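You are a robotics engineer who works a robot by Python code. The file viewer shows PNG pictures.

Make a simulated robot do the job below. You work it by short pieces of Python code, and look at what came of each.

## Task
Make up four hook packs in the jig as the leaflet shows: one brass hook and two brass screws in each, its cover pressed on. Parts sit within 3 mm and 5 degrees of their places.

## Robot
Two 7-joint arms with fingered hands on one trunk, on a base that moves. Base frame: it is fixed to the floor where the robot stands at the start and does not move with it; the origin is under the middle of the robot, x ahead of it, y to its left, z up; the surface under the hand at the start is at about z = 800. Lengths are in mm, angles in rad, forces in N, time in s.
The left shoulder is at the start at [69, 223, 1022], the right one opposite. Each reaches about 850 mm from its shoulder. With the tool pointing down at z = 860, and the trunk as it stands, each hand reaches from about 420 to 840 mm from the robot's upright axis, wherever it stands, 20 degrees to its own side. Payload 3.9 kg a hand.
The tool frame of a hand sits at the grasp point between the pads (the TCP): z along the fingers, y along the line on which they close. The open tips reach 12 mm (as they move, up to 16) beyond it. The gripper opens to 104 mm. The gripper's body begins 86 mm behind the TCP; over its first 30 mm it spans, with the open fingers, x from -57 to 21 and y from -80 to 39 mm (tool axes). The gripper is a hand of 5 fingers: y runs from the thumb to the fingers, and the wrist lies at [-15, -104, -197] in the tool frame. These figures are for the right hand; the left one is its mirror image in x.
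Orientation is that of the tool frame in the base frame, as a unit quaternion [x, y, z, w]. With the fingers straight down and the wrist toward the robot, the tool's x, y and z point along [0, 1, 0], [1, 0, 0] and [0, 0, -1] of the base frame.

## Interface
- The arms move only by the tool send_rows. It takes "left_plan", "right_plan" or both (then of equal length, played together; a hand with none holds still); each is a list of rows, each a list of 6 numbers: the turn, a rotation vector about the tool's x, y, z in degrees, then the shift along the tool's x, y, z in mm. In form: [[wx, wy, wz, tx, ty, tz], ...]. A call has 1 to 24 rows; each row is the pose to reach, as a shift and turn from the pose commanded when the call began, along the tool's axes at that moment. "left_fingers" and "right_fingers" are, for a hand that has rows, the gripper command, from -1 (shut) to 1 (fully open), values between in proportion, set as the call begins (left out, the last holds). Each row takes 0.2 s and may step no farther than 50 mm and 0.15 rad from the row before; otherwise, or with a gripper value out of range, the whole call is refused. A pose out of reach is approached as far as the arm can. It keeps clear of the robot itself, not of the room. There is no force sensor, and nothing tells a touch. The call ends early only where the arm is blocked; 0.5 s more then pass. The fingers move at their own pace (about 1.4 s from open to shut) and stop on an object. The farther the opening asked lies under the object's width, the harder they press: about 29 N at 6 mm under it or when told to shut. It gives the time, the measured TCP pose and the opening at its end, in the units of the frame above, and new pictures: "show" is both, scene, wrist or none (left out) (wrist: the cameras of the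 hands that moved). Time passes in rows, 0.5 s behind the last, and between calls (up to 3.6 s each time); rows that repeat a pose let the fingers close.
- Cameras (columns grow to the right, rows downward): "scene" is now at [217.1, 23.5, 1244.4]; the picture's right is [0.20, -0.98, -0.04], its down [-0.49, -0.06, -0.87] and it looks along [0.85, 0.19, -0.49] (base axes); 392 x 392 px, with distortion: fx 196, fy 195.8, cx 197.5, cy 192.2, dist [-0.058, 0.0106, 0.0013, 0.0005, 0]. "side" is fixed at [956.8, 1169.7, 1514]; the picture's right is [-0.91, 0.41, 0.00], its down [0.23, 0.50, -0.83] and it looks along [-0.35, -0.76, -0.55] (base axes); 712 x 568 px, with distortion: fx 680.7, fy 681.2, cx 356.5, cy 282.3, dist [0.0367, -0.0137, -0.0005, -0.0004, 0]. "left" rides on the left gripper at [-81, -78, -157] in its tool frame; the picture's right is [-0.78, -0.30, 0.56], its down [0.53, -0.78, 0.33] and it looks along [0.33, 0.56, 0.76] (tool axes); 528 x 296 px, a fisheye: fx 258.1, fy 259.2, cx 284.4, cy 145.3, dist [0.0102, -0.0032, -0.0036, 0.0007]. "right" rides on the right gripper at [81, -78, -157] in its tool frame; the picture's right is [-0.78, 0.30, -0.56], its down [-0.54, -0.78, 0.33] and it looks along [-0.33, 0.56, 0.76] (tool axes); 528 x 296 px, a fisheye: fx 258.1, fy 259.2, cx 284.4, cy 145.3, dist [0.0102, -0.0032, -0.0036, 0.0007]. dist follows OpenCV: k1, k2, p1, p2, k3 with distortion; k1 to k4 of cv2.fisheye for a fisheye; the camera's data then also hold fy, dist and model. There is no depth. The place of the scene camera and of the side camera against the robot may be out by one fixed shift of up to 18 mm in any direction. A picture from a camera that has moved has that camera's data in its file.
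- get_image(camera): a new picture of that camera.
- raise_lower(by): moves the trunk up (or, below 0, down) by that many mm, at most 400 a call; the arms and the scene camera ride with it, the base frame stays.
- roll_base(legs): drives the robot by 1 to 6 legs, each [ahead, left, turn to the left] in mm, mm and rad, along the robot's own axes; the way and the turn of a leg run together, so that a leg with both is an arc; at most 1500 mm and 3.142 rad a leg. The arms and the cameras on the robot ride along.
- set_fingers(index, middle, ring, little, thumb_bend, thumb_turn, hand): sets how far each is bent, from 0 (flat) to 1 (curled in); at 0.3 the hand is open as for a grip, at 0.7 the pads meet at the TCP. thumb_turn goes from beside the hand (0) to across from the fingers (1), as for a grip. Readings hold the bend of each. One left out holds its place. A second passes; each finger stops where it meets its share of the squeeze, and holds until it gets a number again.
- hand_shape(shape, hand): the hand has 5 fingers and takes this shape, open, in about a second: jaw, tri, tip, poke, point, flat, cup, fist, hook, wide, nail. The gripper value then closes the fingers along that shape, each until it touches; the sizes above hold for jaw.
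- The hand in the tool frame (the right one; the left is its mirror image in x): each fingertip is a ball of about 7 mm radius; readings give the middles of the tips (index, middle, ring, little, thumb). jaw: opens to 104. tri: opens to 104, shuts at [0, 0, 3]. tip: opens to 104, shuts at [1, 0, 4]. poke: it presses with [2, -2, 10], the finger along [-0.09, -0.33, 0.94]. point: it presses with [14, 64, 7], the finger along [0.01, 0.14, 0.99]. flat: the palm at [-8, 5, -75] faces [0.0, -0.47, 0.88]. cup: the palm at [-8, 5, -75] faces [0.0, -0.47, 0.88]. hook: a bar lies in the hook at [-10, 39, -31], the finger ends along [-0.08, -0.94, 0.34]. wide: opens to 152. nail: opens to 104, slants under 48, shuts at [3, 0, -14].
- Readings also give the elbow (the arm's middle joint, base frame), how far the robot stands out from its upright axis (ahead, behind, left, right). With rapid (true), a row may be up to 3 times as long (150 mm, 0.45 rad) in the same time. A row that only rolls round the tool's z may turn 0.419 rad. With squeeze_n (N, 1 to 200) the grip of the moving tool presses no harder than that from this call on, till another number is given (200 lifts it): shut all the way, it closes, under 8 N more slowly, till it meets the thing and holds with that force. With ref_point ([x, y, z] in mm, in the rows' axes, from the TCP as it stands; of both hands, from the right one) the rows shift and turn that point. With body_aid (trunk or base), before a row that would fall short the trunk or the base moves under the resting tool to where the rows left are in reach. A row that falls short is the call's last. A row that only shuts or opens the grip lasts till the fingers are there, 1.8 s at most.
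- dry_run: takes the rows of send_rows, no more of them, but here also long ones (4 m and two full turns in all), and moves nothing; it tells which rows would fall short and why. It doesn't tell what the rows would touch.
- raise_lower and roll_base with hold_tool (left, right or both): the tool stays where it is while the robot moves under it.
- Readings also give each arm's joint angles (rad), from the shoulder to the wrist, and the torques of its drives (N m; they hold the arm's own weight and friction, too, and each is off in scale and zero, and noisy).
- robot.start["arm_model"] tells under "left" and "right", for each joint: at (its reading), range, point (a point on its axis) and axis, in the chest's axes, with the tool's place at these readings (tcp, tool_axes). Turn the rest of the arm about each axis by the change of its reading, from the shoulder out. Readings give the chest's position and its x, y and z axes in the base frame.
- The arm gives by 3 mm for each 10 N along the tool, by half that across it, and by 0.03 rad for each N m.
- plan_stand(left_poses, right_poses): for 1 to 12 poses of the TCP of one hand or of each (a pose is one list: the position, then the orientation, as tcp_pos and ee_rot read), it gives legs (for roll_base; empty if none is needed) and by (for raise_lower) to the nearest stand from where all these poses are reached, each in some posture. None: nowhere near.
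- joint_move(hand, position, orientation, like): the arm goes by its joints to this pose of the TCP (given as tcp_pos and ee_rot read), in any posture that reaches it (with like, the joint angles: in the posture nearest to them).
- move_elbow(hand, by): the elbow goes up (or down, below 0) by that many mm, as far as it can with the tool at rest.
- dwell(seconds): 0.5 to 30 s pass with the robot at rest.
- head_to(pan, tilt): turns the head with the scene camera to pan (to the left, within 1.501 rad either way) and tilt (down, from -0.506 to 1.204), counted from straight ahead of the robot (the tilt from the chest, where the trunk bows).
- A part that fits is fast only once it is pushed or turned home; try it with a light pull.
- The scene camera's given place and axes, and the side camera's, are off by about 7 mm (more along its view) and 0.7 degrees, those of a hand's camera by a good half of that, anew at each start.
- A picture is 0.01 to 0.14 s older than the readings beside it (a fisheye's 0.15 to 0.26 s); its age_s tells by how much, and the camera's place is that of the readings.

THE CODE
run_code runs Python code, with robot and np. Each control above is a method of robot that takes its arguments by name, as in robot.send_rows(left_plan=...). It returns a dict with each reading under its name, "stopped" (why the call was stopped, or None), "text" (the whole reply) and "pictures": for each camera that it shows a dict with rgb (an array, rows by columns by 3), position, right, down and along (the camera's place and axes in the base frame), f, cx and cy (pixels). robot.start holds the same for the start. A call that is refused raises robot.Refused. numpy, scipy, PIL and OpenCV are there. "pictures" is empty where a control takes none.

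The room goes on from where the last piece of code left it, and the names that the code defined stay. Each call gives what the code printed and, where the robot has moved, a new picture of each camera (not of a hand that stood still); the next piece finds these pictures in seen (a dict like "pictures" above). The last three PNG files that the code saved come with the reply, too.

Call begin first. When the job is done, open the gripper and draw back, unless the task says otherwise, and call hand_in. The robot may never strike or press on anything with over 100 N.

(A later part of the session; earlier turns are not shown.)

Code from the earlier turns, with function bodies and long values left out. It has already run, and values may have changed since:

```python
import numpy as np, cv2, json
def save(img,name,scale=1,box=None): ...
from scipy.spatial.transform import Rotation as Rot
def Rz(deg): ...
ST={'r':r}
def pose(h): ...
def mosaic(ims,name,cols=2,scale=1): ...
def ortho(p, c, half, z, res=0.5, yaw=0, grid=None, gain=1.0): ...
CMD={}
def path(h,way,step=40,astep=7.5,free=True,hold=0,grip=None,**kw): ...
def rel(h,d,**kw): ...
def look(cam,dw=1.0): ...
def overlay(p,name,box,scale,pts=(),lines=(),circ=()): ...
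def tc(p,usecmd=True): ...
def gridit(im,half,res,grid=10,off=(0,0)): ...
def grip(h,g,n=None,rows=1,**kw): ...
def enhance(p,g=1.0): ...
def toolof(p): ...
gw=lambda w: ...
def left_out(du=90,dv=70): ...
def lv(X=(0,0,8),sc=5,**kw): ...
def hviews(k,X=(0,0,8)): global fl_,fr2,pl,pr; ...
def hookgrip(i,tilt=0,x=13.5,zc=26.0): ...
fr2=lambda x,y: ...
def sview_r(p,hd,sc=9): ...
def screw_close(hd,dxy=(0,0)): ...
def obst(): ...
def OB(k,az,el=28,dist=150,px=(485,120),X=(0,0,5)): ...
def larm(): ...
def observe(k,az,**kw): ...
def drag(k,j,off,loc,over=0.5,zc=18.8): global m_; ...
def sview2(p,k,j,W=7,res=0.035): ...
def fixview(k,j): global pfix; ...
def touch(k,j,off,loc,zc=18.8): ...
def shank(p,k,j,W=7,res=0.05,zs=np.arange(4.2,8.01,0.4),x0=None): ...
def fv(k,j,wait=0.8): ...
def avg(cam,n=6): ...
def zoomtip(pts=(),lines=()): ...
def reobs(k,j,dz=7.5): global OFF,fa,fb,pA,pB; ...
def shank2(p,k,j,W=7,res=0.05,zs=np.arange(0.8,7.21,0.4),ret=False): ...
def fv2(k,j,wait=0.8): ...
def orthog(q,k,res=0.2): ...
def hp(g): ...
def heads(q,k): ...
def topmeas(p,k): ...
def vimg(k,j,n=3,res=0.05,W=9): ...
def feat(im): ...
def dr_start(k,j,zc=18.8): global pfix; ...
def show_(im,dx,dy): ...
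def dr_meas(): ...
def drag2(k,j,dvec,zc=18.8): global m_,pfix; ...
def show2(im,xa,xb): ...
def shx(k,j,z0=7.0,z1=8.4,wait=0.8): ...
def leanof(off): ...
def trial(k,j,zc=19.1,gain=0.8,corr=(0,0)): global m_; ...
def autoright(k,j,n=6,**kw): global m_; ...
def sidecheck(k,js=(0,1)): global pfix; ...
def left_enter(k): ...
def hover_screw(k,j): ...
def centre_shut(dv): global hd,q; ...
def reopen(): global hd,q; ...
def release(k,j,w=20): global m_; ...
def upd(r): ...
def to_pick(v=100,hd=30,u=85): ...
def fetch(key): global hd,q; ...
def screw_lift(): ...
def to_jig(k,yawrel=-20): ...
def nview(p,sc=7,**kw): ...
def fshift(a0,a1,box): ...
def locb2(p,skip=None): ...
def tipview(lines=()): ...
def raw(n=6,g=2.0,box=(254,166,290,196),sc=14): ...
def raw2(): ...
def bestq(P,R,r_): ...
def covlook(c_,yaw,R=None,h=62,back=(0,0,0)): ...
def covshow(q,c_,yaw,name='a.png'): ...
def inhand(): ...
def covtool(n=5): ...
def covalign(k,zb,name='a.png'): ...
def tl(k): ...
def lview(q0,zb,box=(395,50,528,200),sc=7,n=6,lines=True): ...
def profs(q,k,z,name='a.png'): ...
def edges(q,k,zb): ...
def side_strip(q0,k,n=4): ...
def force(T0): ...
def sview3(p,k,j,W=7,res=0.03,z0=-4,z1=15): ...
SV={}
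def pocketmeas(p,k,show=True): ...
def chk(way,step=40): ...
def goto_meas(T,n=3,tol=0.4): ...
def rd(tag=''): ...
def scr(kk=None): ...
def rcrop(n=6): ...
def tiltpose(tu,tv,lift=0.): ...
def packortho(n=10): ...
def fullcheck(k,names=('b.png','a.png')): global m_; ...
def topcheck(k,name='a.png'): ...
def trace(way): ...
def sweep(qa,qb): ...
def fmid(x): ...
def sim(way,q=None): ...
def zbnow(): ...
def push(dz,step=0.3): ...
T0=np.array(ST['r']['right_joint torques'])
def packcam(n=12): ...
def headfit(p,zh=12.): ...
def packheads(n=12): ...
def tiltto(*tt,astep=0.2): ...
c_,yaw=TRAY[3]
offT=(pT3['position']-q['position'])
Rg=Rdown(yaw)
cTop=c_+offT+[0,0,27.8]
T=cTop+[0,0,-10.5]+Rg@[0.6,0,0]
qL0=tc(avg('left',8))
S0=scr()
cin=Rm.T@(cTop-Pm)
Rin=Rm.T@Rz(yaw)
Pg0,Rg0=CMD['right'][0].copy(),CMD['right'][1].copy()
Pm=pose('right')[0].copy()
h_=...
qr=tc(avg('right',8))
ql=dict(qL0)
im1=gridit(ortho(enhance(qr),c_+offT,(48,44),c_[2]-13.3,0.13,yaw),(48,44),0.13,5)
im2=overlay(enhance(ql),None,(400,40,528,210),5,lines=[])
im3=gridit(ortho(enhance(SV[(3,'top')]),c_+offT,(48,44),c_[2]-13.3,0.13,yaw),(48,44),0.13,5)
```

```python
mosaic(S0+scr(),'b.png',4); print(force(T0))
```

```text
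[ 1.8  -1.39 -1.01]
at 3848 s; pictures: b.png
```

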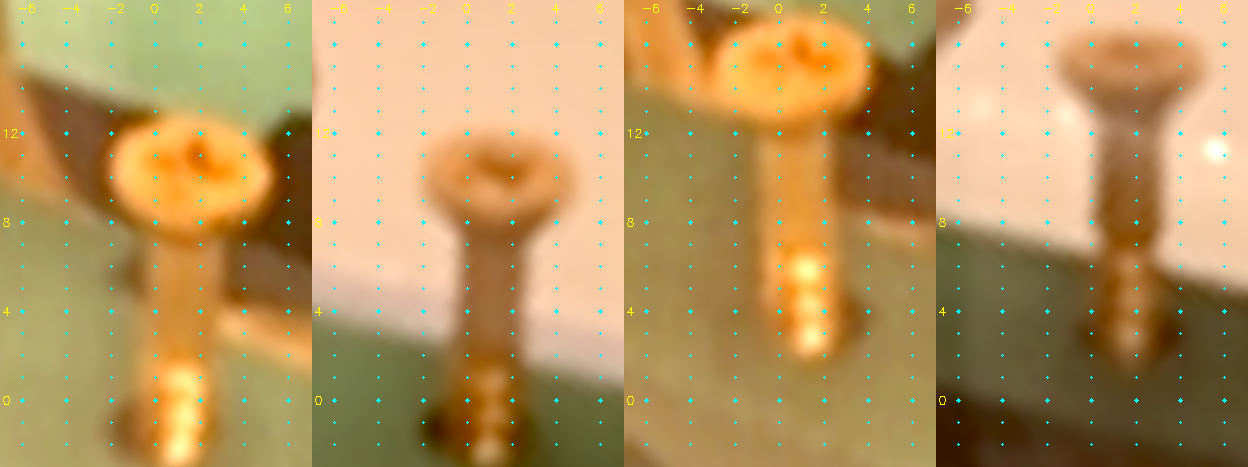

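```python
Qw=Rot.from_rotvec(Rz(yaw)@np.radians([4.0,0,0])).as_matrix(); p0=np.array([0,0,3.5])
Rn=Qw@Rg0; Pg0=Pg0+Rg0@p0-Rn@p0; Qin=Rn.T@Rg0; Rin=Qin@Rin; cin=p0+Qin@(cin-p0); Rg0=Rn
print('now cmd',CMD['right'][0]-Pg0); packheads()
h_=tiltto((0.5,-0.9,2.4)); print(pose('right')[0]-Pm); S1=scr()
h_=tiltto((0.3,-0.5,0.8),(0.1,-0.1,-0.6)); print(pose('right')[0]-Pm); S2=scr()
mosaic(S0+S1+S2,'b.png',6); save(side_strip(qL0,3),'a.png'); mosaic(packortho(),'c.png',2)
```

```text
now cmd [ 0.01 -2.84  2.44]
shift 0.66 -0.23 heads [[-1.04, 1.58], [-0.99, -1.54]]
tilt u 0.7 v -0.9 [-1.5 -0.8  0.7] shift 0.74 -0.66 heads [[-2.93, 1.26], [-1.08, -1.38]]
[-0.6 -1.1  3. ]
tilt u 0.1 v -0.1 [-0.5 -1.2  2.4] shift 0.24 0.54 heads [[-2.5, 0.55], [-2.66, -1.67]]
[ 0.2 -1.   1.1]
at 3854 s; pictures: scene, side, b.png, a.png, c.png
```

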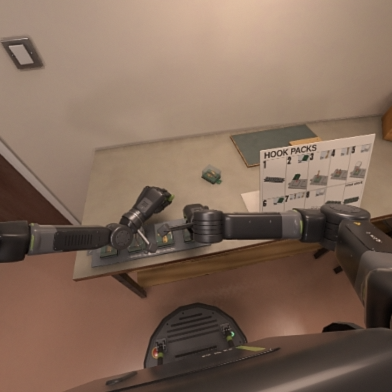

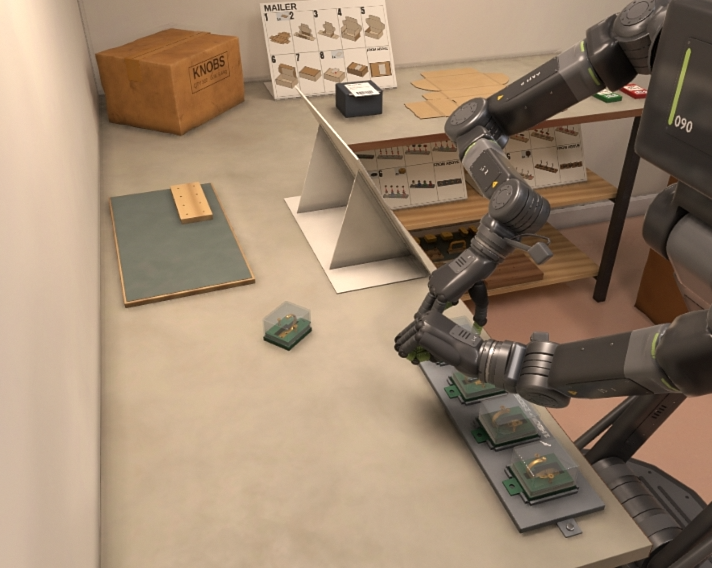

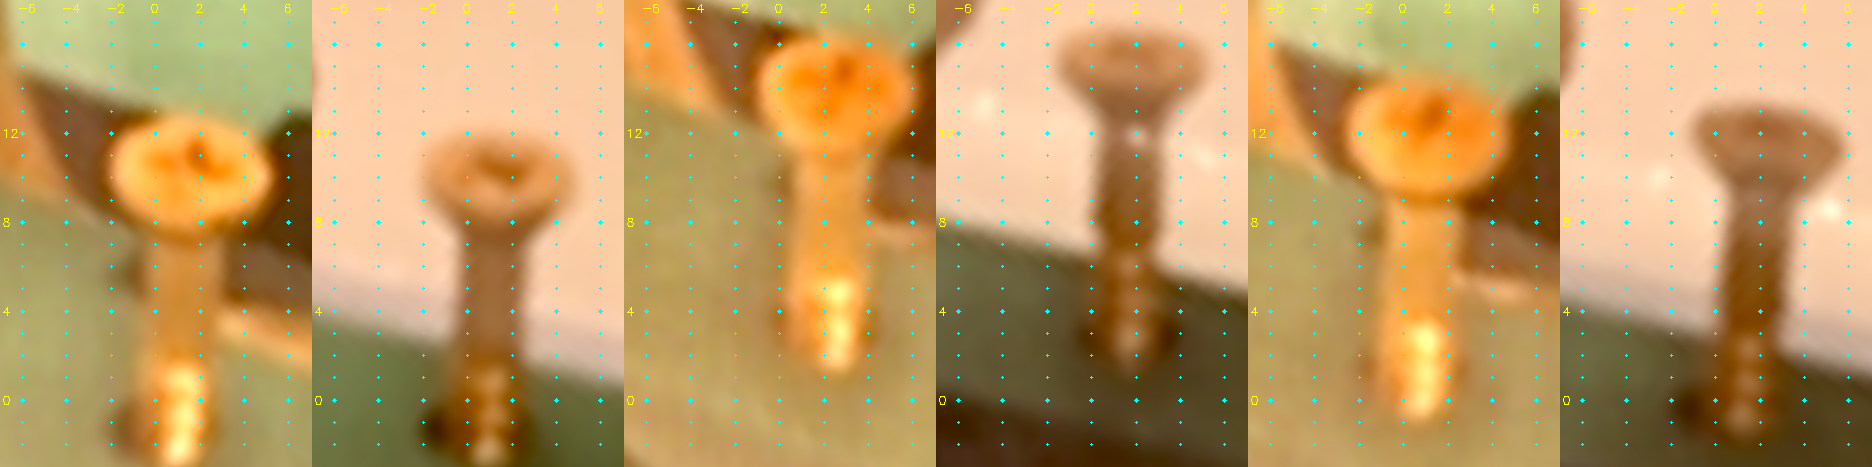

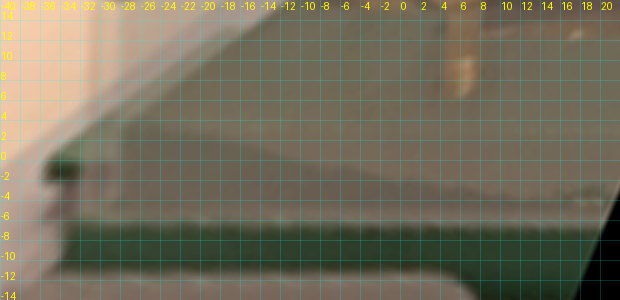

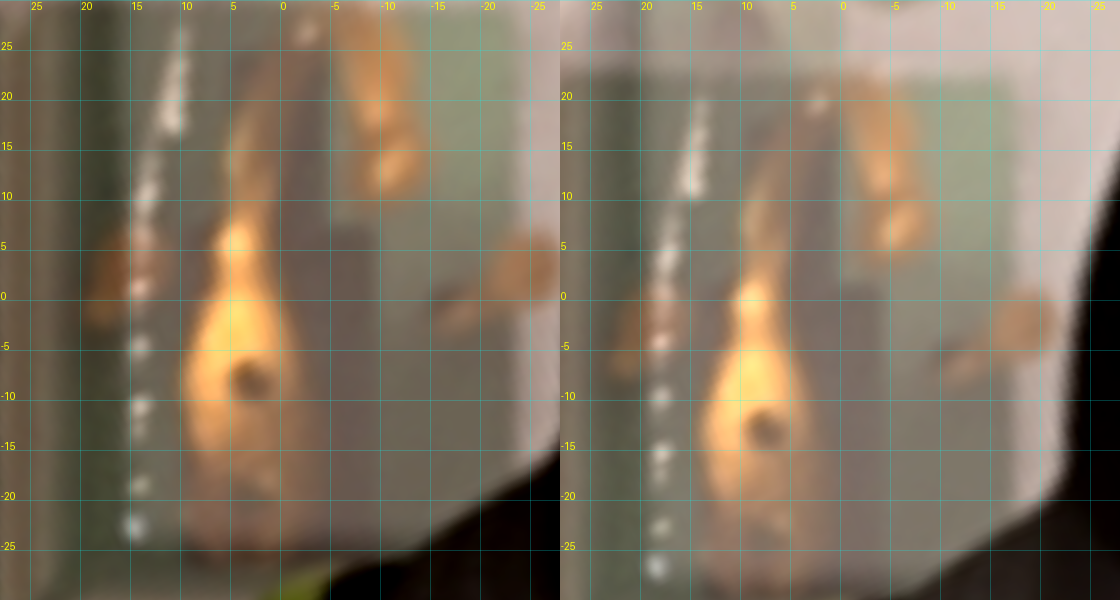

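```python
def nestview(name='a.png'):
    qr=tc(avg('right',10)); ql=dict(qL0); ql['rgb']=avg('left',10)['rgb']
    def st_(im): lo,hi=np.percentile(im,1),np.percentile(im,90); return np.clip((im.astype(float)-lo)/(hi-lo),0,1)**0.7*255
    im1=gridit(st_(ortho(qr,c_+offT,(48,44),c_[2]-13.3,0.13,yaw)),(48,44),0.13,5)
    im2=gridit(st_(ortho(qr,c_+offT,(48,44),c_[2]+0,0.13,yaw)),(48,44),0.13,5)
    x0,y0,x1,y1=420,110,528,210; im3=st_(cv2.resize(ql['rgb'][y0:y1,x0:x1].astype(np.float32),None,fx=5.5,fy=5.5,interpolation=cv2.INTER_CUBIC)).astype(np.uint8)
    H=im1.shape[0]; im3=np.vstack([im3,np.zeros((H-im3.shape[0],im3.shape[1],3),np.uint8)])
    save(np.hstack([im1,im2,im3]),name)
nestview()
x0,y0,x1,y1=420,110,528,210; im=cv2.resize(qL0['rgb'][y0:y1,x0:x1].astype(np.float32),None,fx=5.5,fy=5.5,interpolation=cv2.INTER_CUBIC); lo,hi=np.percentile(im,1),np.percentile(im,90); save((np.clip((im-lo)/(hi-lo),0,1)**0.7*255).astype(np.uint8),'b.png')
```

```text
at 3854 s; pictures: a.png, b.png
```

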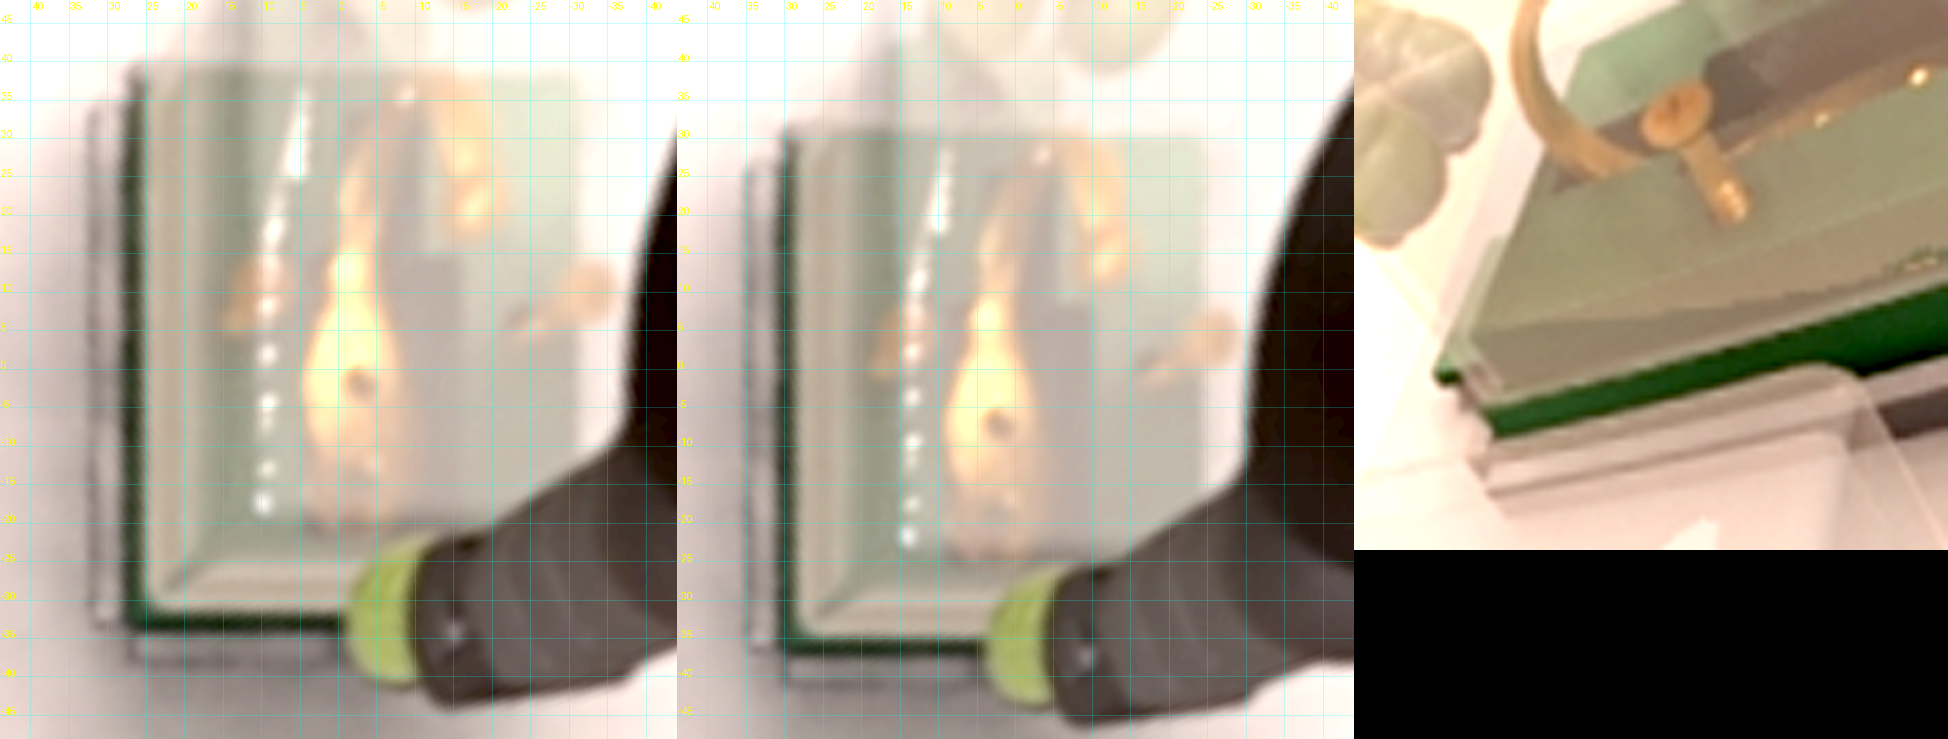

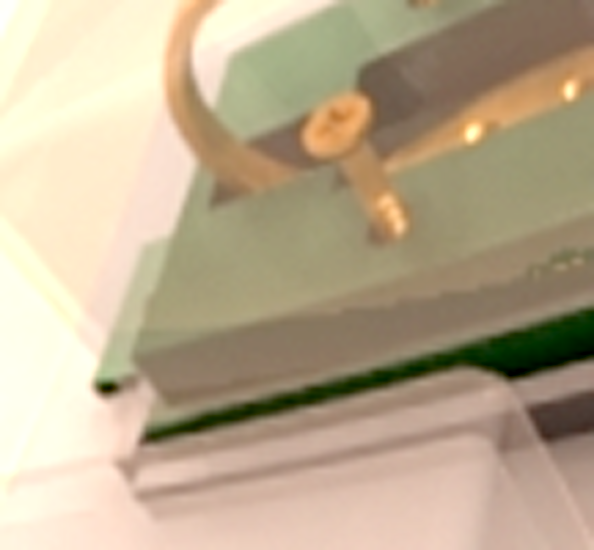

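```python
push(2.6,0.3); look('right',0.5); print(pose('right')[0]-Pm); packheads()
rel('right',Rz(yaw)@[-0.2,-0.9,0],step=0.2); look('right',0.5); print(pose('right')[0]-Pm); S1=scr()
push(-2.6,0.2); look('right',0.5); print(pose('right')[0]-Pm,pose('right')[0]-CMD['right'][0]); packheads(); S2=scr()
mosaic(S0+S1+S2,'b.png',6); save(side_strip(qL0,3),'c.png'); nestview()
```

```text
[ 0.5 -0.7  1.5]
shift 0.42 0.56 heads [[-2.66, 0.59], [-2.7, -1.73]]
[ 0.4 -1.   1.6]
[ 0.8 -0.4 -0.9] [0.42 0.31 0.39]
shift 0.19 -0.10 heads [[-2.7, 1.61], [-2.33, -1.44]]
at 3862 s; pictures: scene, side, b.png, c.png, a.png
```

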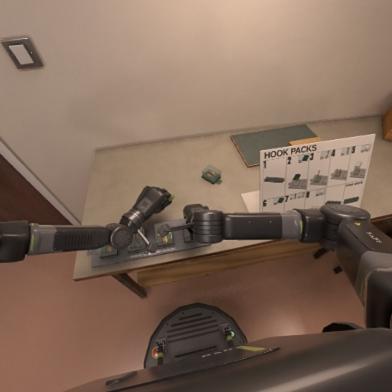

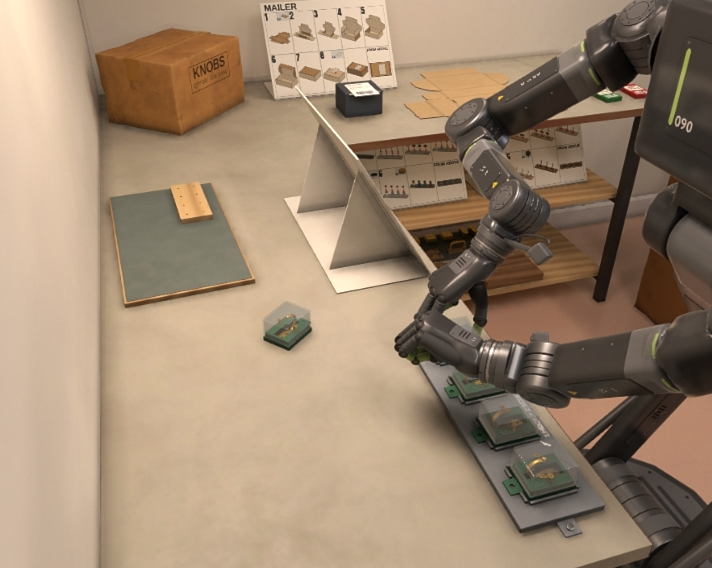

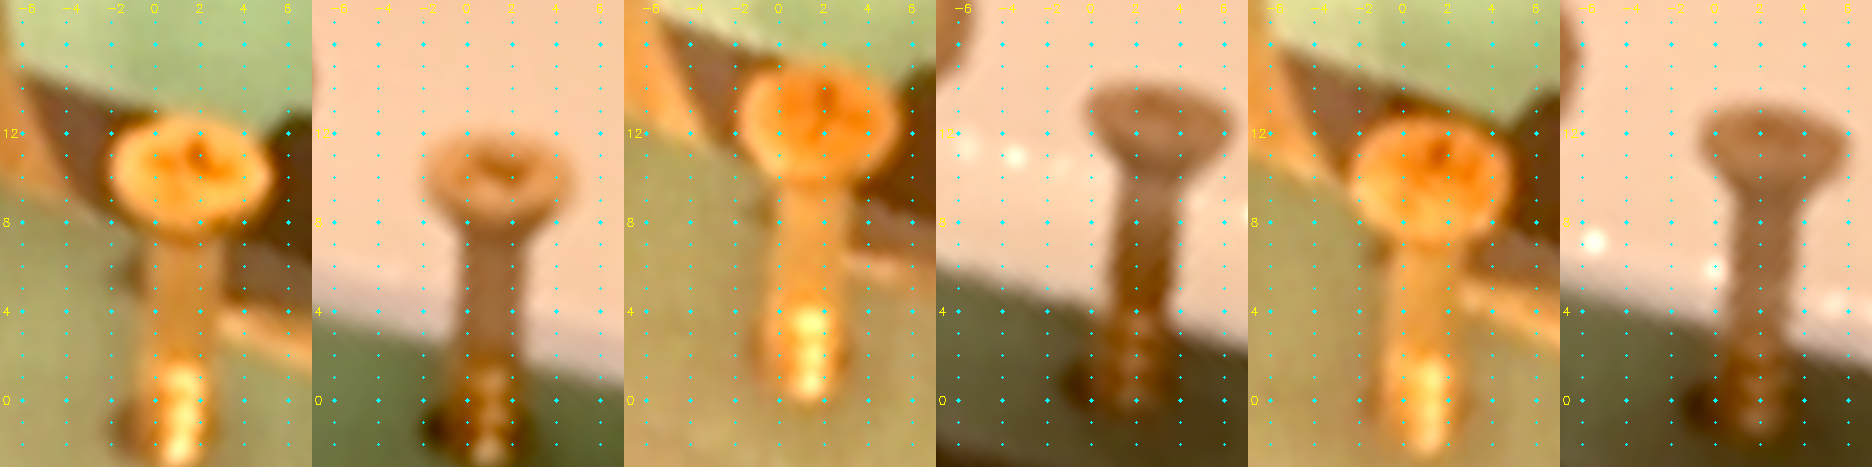

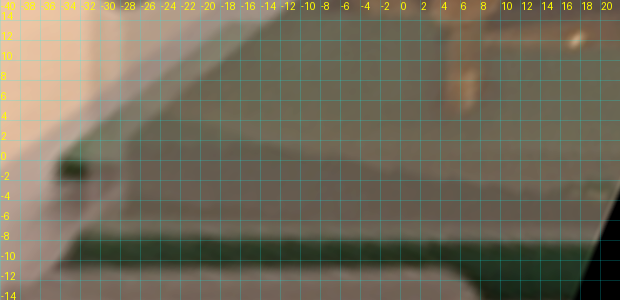

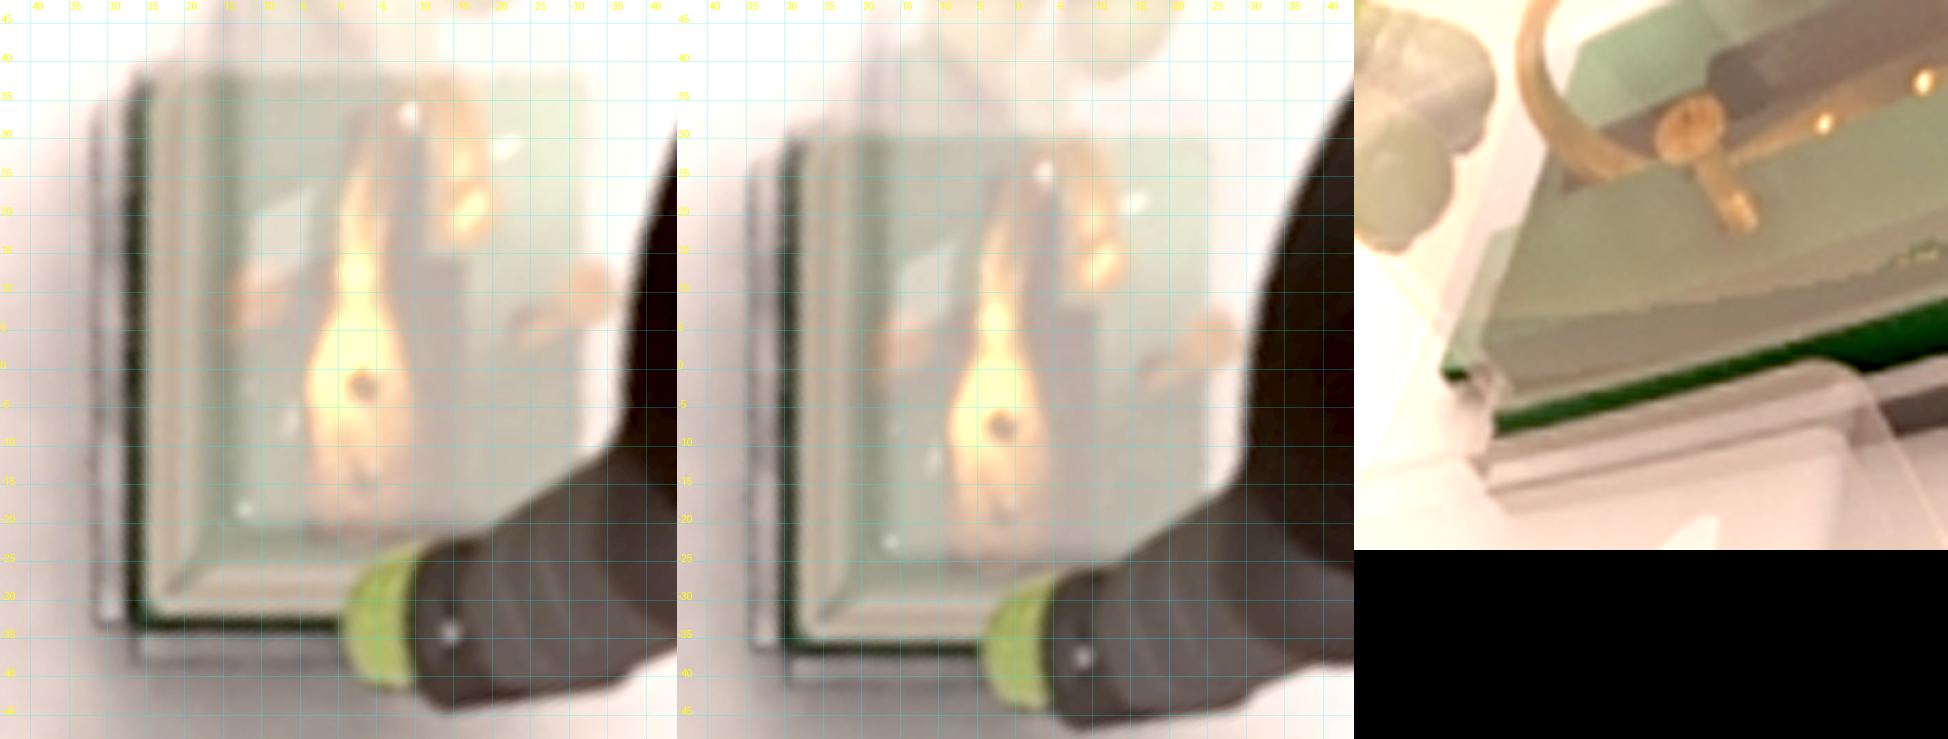

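```python
push(-1.2,0.2); look('left',0.5); print(pose('right')[0]-Pm,pose('right')[0]-CMD['right'][0]); st=[side_strip(qL0,3)]; S2=scr()
upd(robot.send_rows(right_plan=[[0.]*6]*2,squeeze_n=16))
def tiltpose(tu,tv,lift=0.):
    pl=np.array([33.3*np.sign(tu),27*np.sign(tv),-16])
    piv=c_+offT+Rz(yaw)@pl; Q=Rot.from_rotvec(Rz(yaw)@np.radians([-tv,tu,0])).as_matrix()
    return piv+Q@(Pg0-piv)+[0,0,lift],Q@Rg0
packheads()
mosaic(S0+S2,'b.png',4); mosaic(st,'c.png',1); nestview()
```

```text
[ 0.6 -0.6 -0.9] [0.22 0.11 1.59]
shift 0.88 -0.15 heads [[-2.86, 1.69], [-2.72, -1.26]]
at 3864 s; pictures: scene, side, b.png, c.png, a.png
```

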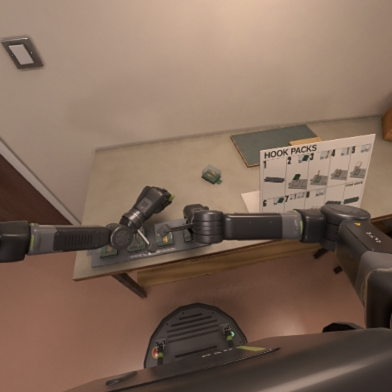

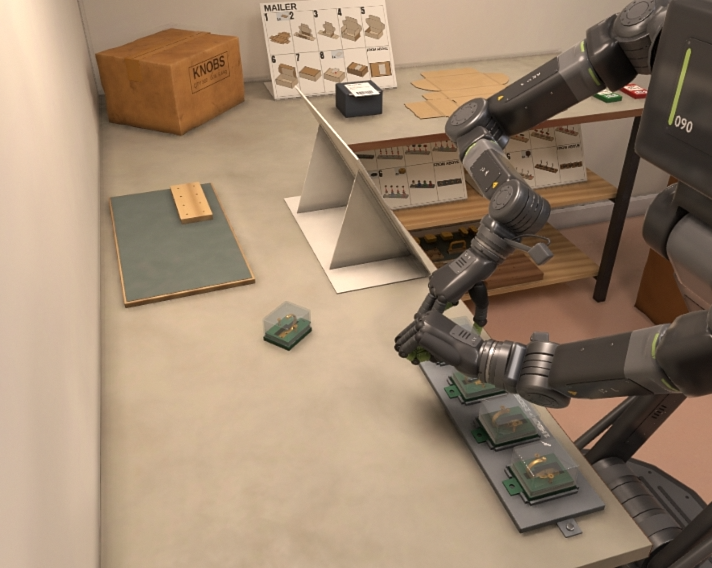

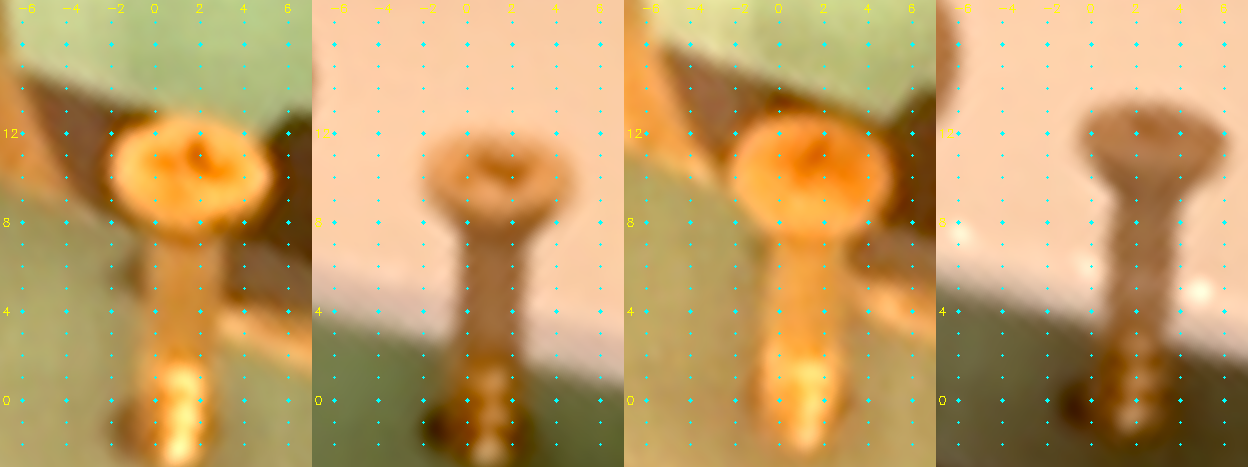

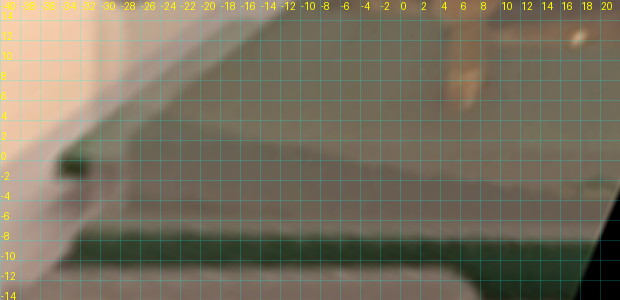

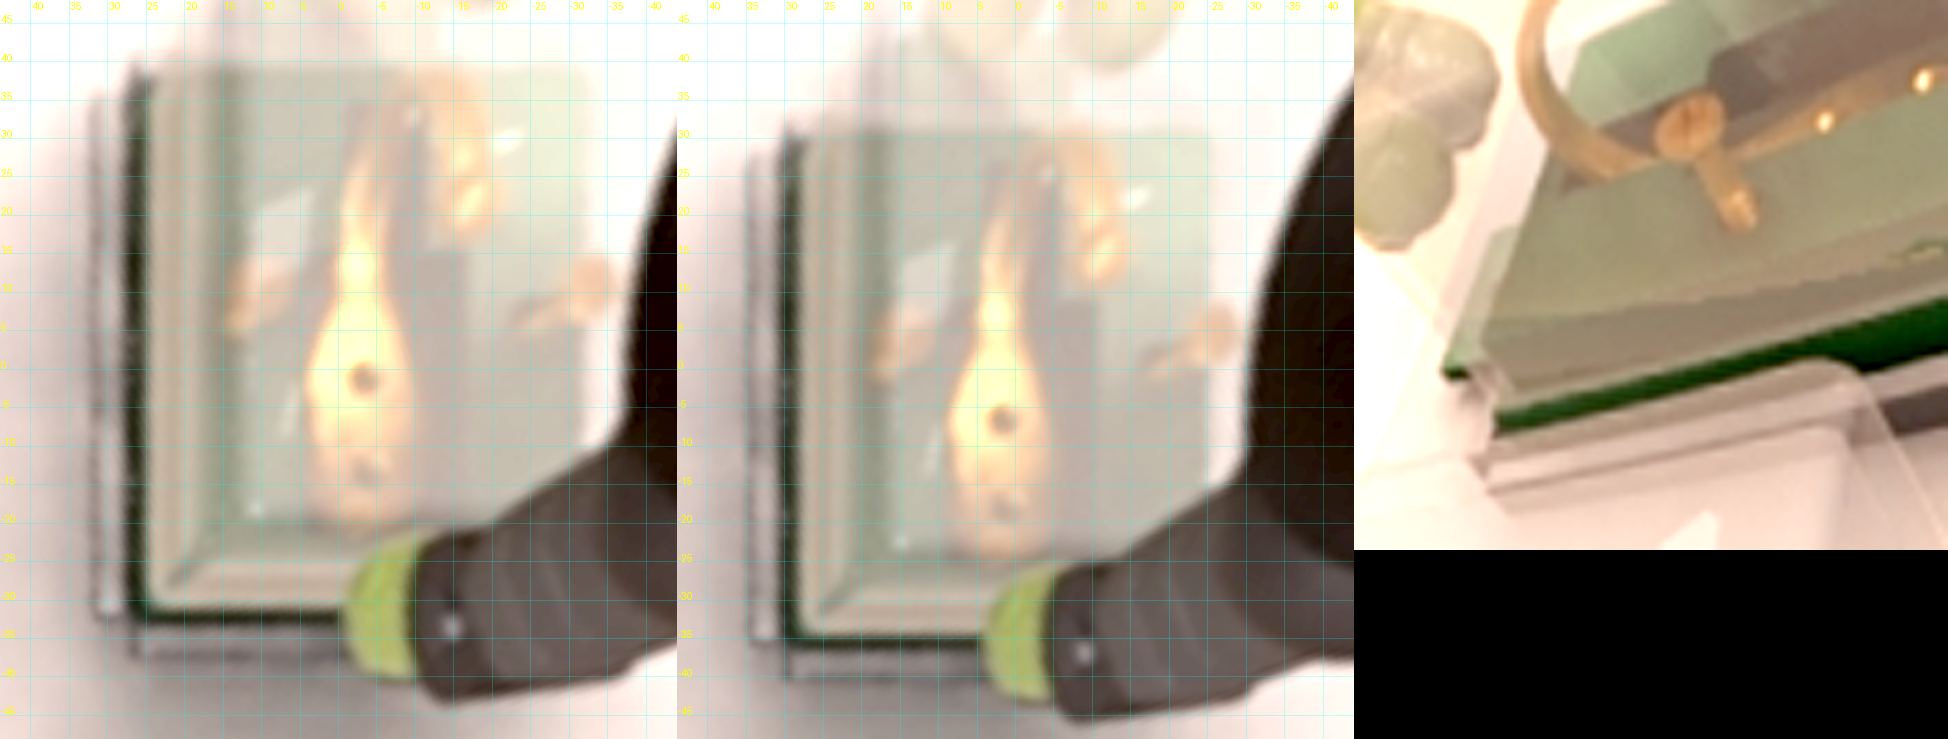

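```python
push(0.8,0.2)
for n_ in (10,6,3,2,1): upd(robot.send_rows(right_plan=[[0.]*6]*3,squeeze_n=n_))
grip('right',gw(80),rows=4); look('left',0.5); st=[side_strip(qL0,3)]; S2=scr()
path('right',[(T,Rg)],step=0.5,astep=0.5,free=False)
for it in range(4):
    upd(robot.dwell(seconds=0.5)); e=pose('right')[0]-T; print('err',e)
    if np.abs(e).max()<0.9 or it==3: break
    rel('right',-e*0.5)
qr=tc(avg('right',6)); Pm,Rm=toolof(qr); cin=Rm.T@(cTop-Pm); Rin=Rm.T@Rz(yaw); print(cin)
packheads(); st.append(side_strip(qL0,3))
mosaic(S0+S2,'b.png',4); mosaic(st,'c.png',2); mosaic(packortho(),'a.png',2)
```

```text
err [-0.83 -0.44 -0.3 ]
[ -0.67   0.77 -10.35]
shift 0.94 -1.18 heads [[-1.63, 1.52], [-1.51, -1.34]]
at 3875 s; pictures: scene, right, side, b.png, c.png, a.png
```

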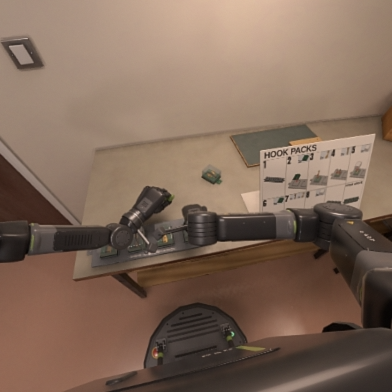

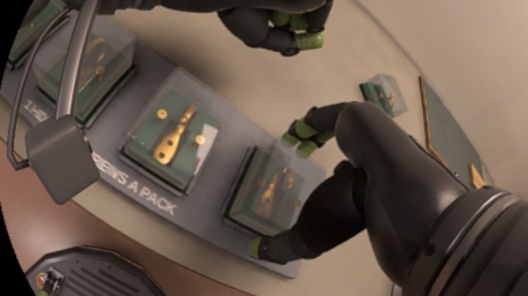

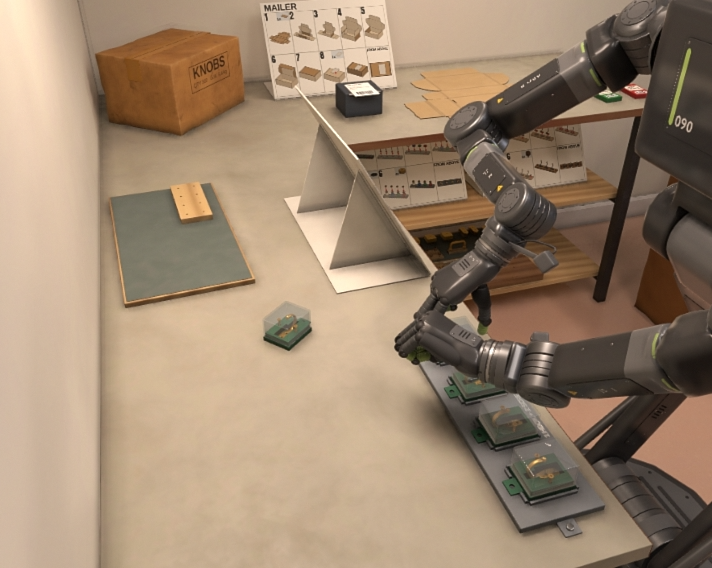

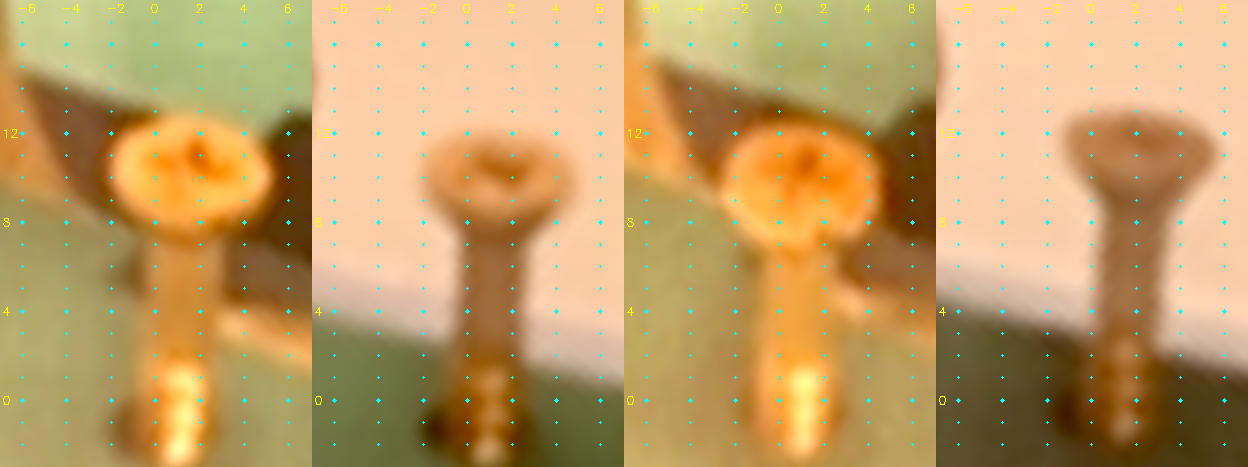

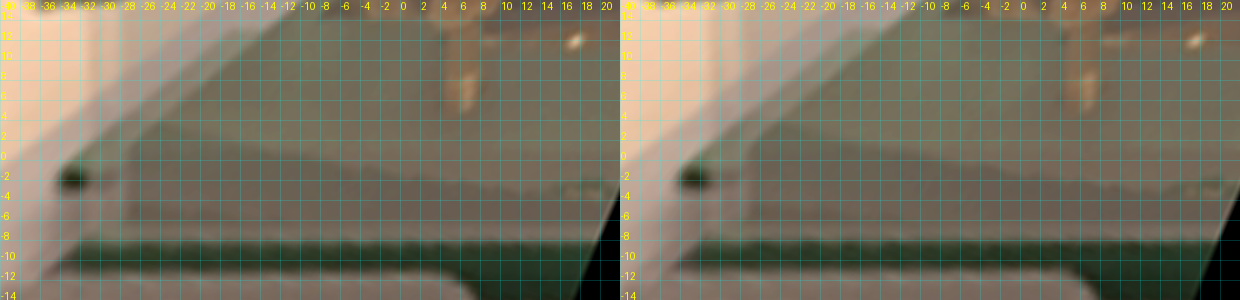

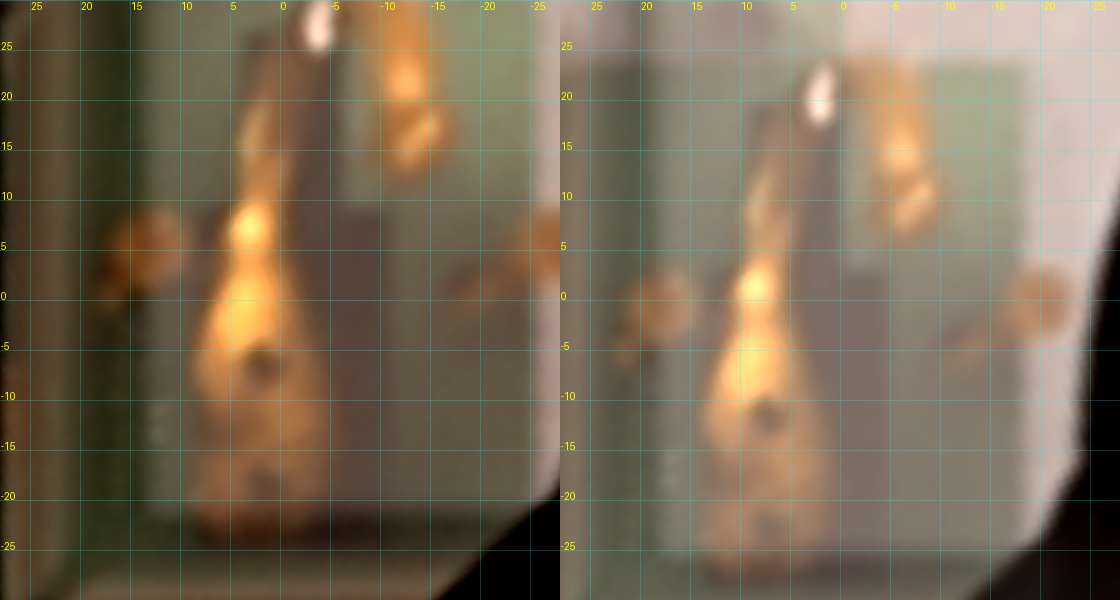

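```python
offT=offT+Rz(yaw)@[0.7,-1.1,0]; cTop=c_+offT+[0,0,27.8]
rel('right',Rz(yaw)@[1.2,-0.7,0],step=0.4); look('right',0.6)
qr=tc(avg('right',3)); Pm,Rm=toolof(qr); cin=Rm.T@(cTop-Pm); Rin=Rm.T@Rz(yaw); print(cin)
for w_ in (76,72.6,69.2,65.8,62.4,59,55.6): grip('right',gw(w_),n=3,rows=3)
for n_ in (5,8,12,16): upd(robot.send_rows(right_plan=[[0.]*6]*3,squeeze_n=n_))
print(ST['r']['right_gripper_width']); look('right',0.5); packheads()
Pg0,Rg0=CMD['right'][0].copy(),CMD['right'][1].copy(); Pm=pose('right')[0].copy(); print('offset',Pm-Pg0); st=[side_strip(qL0,3)]
h_=tiltto((3.0,0,-0.4),(4.0,-1.2,-0.4)); st.append(side_strip(qL0,3))
h_=tiltto((4.3,0,-0.4),(4.0,1.2,-0.4)); st.append(side_strip(qL0,3))
mosaic(packortho(),'a.png',2); mosaic(st,'c.png',3); mosaic(scr(),'b.png',2)
```

```text
[ -0.84   0.48 -10.23]
60.3
shift 0.28 -0.60 heads [[-1.87, 1.63], [-1.5, -1.43]]
offset [-1.04  0.2   0.5 ]
tilt u 4.0 v -1.2 [-1.5 -0.4  0.6] shift 0.44 -0.66 heads [[-2.4, 2.05], [0.37, -1.4]]
tilt u 3.8 v 1.0 [0.5 0.2 1.4] shift -0.10 0.24 heads [[-1.9, 1.8], [0.51, -1.27]]
at 3896 s; pictures: scene, right, side, a.png, c.png, b.png
```

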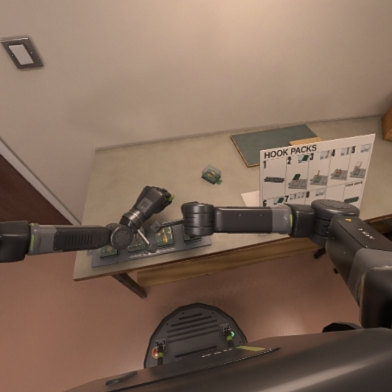

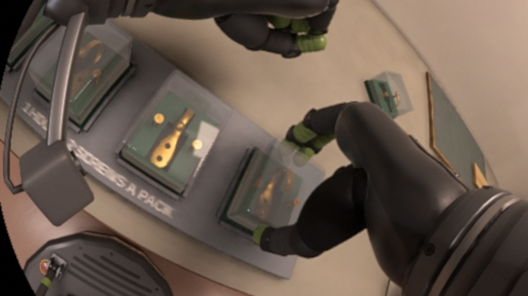

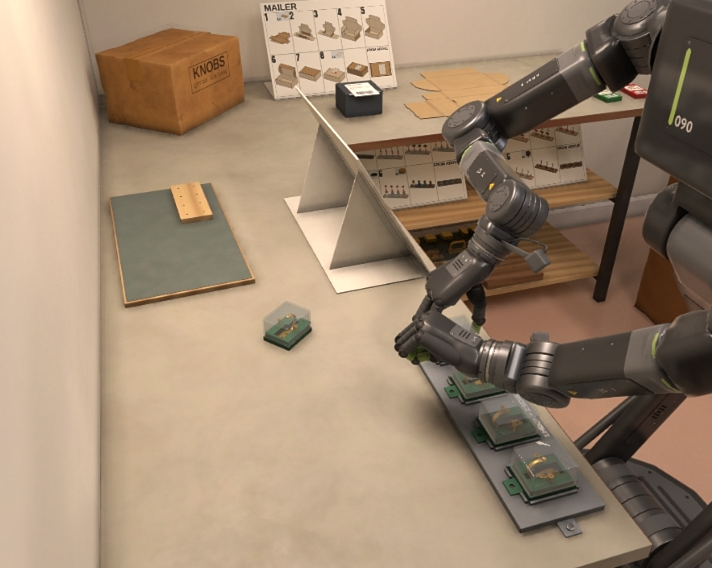

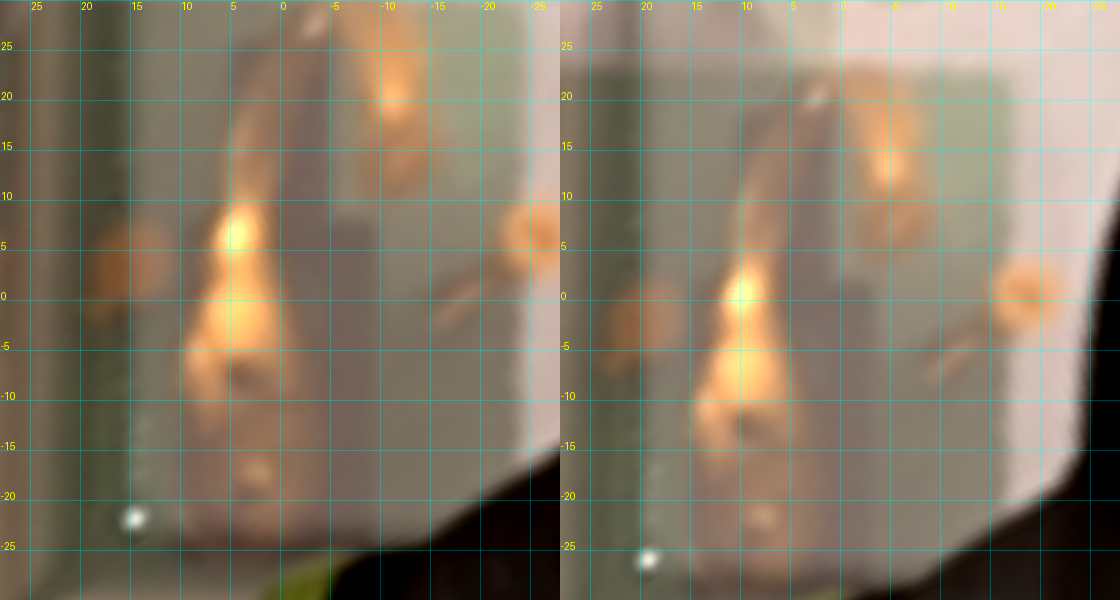

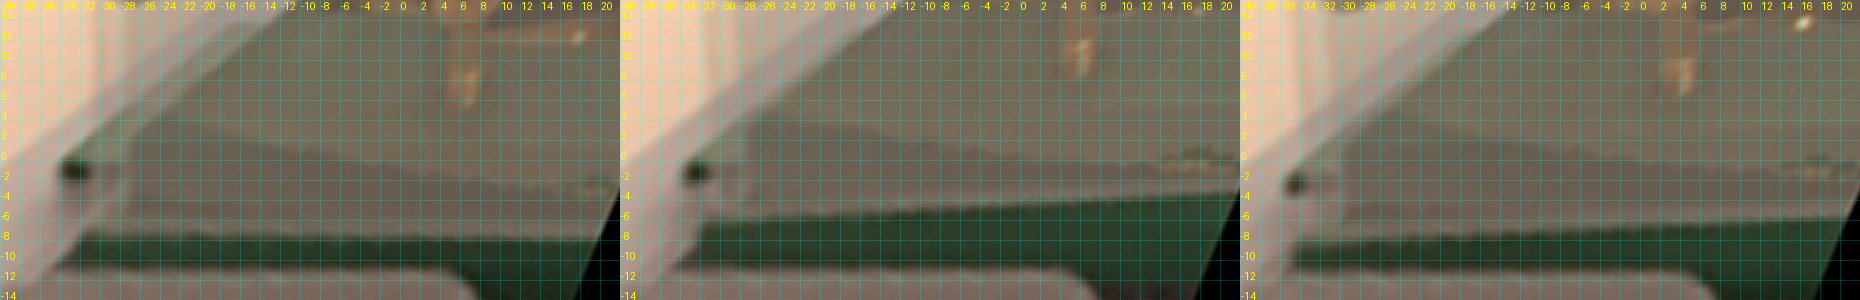

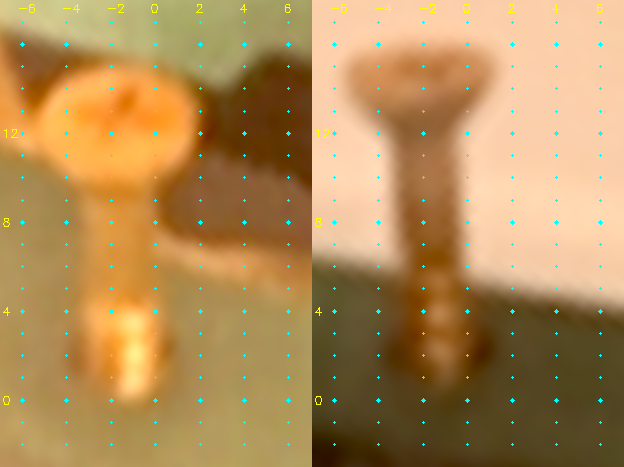

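```python
st=[]
h_=tiltto((4.4,0,-0.5),(4.7,-1.5,-0.5)); st.append(side_strip(qL0,3))
if h_[0,0]<-0.8: h_=tiltto((4.6,-2.6,-0.5)); st.append(side_strip(qL0,3))
mosaic(packortho(),'a.png',2); mosaic(st,'c.png',3); mosaic(scr(),'b.png',2)
```

```text
tilt u 4.5 v -1.1 [-1.2 -0.6  0.7] shift -0.39 -0.48 heads [[-1.95, 2.05], [0.75, -1.35]]
tilt u 4.3 v -2.6 [-1.5 -0.6 -0.6] shift -0.10 -0.86 heads [[-2.49, 2.15], [0.81, -1.33]]
at 3902 s; pictures: scene, right, side, a.png, c.png, b.png
```

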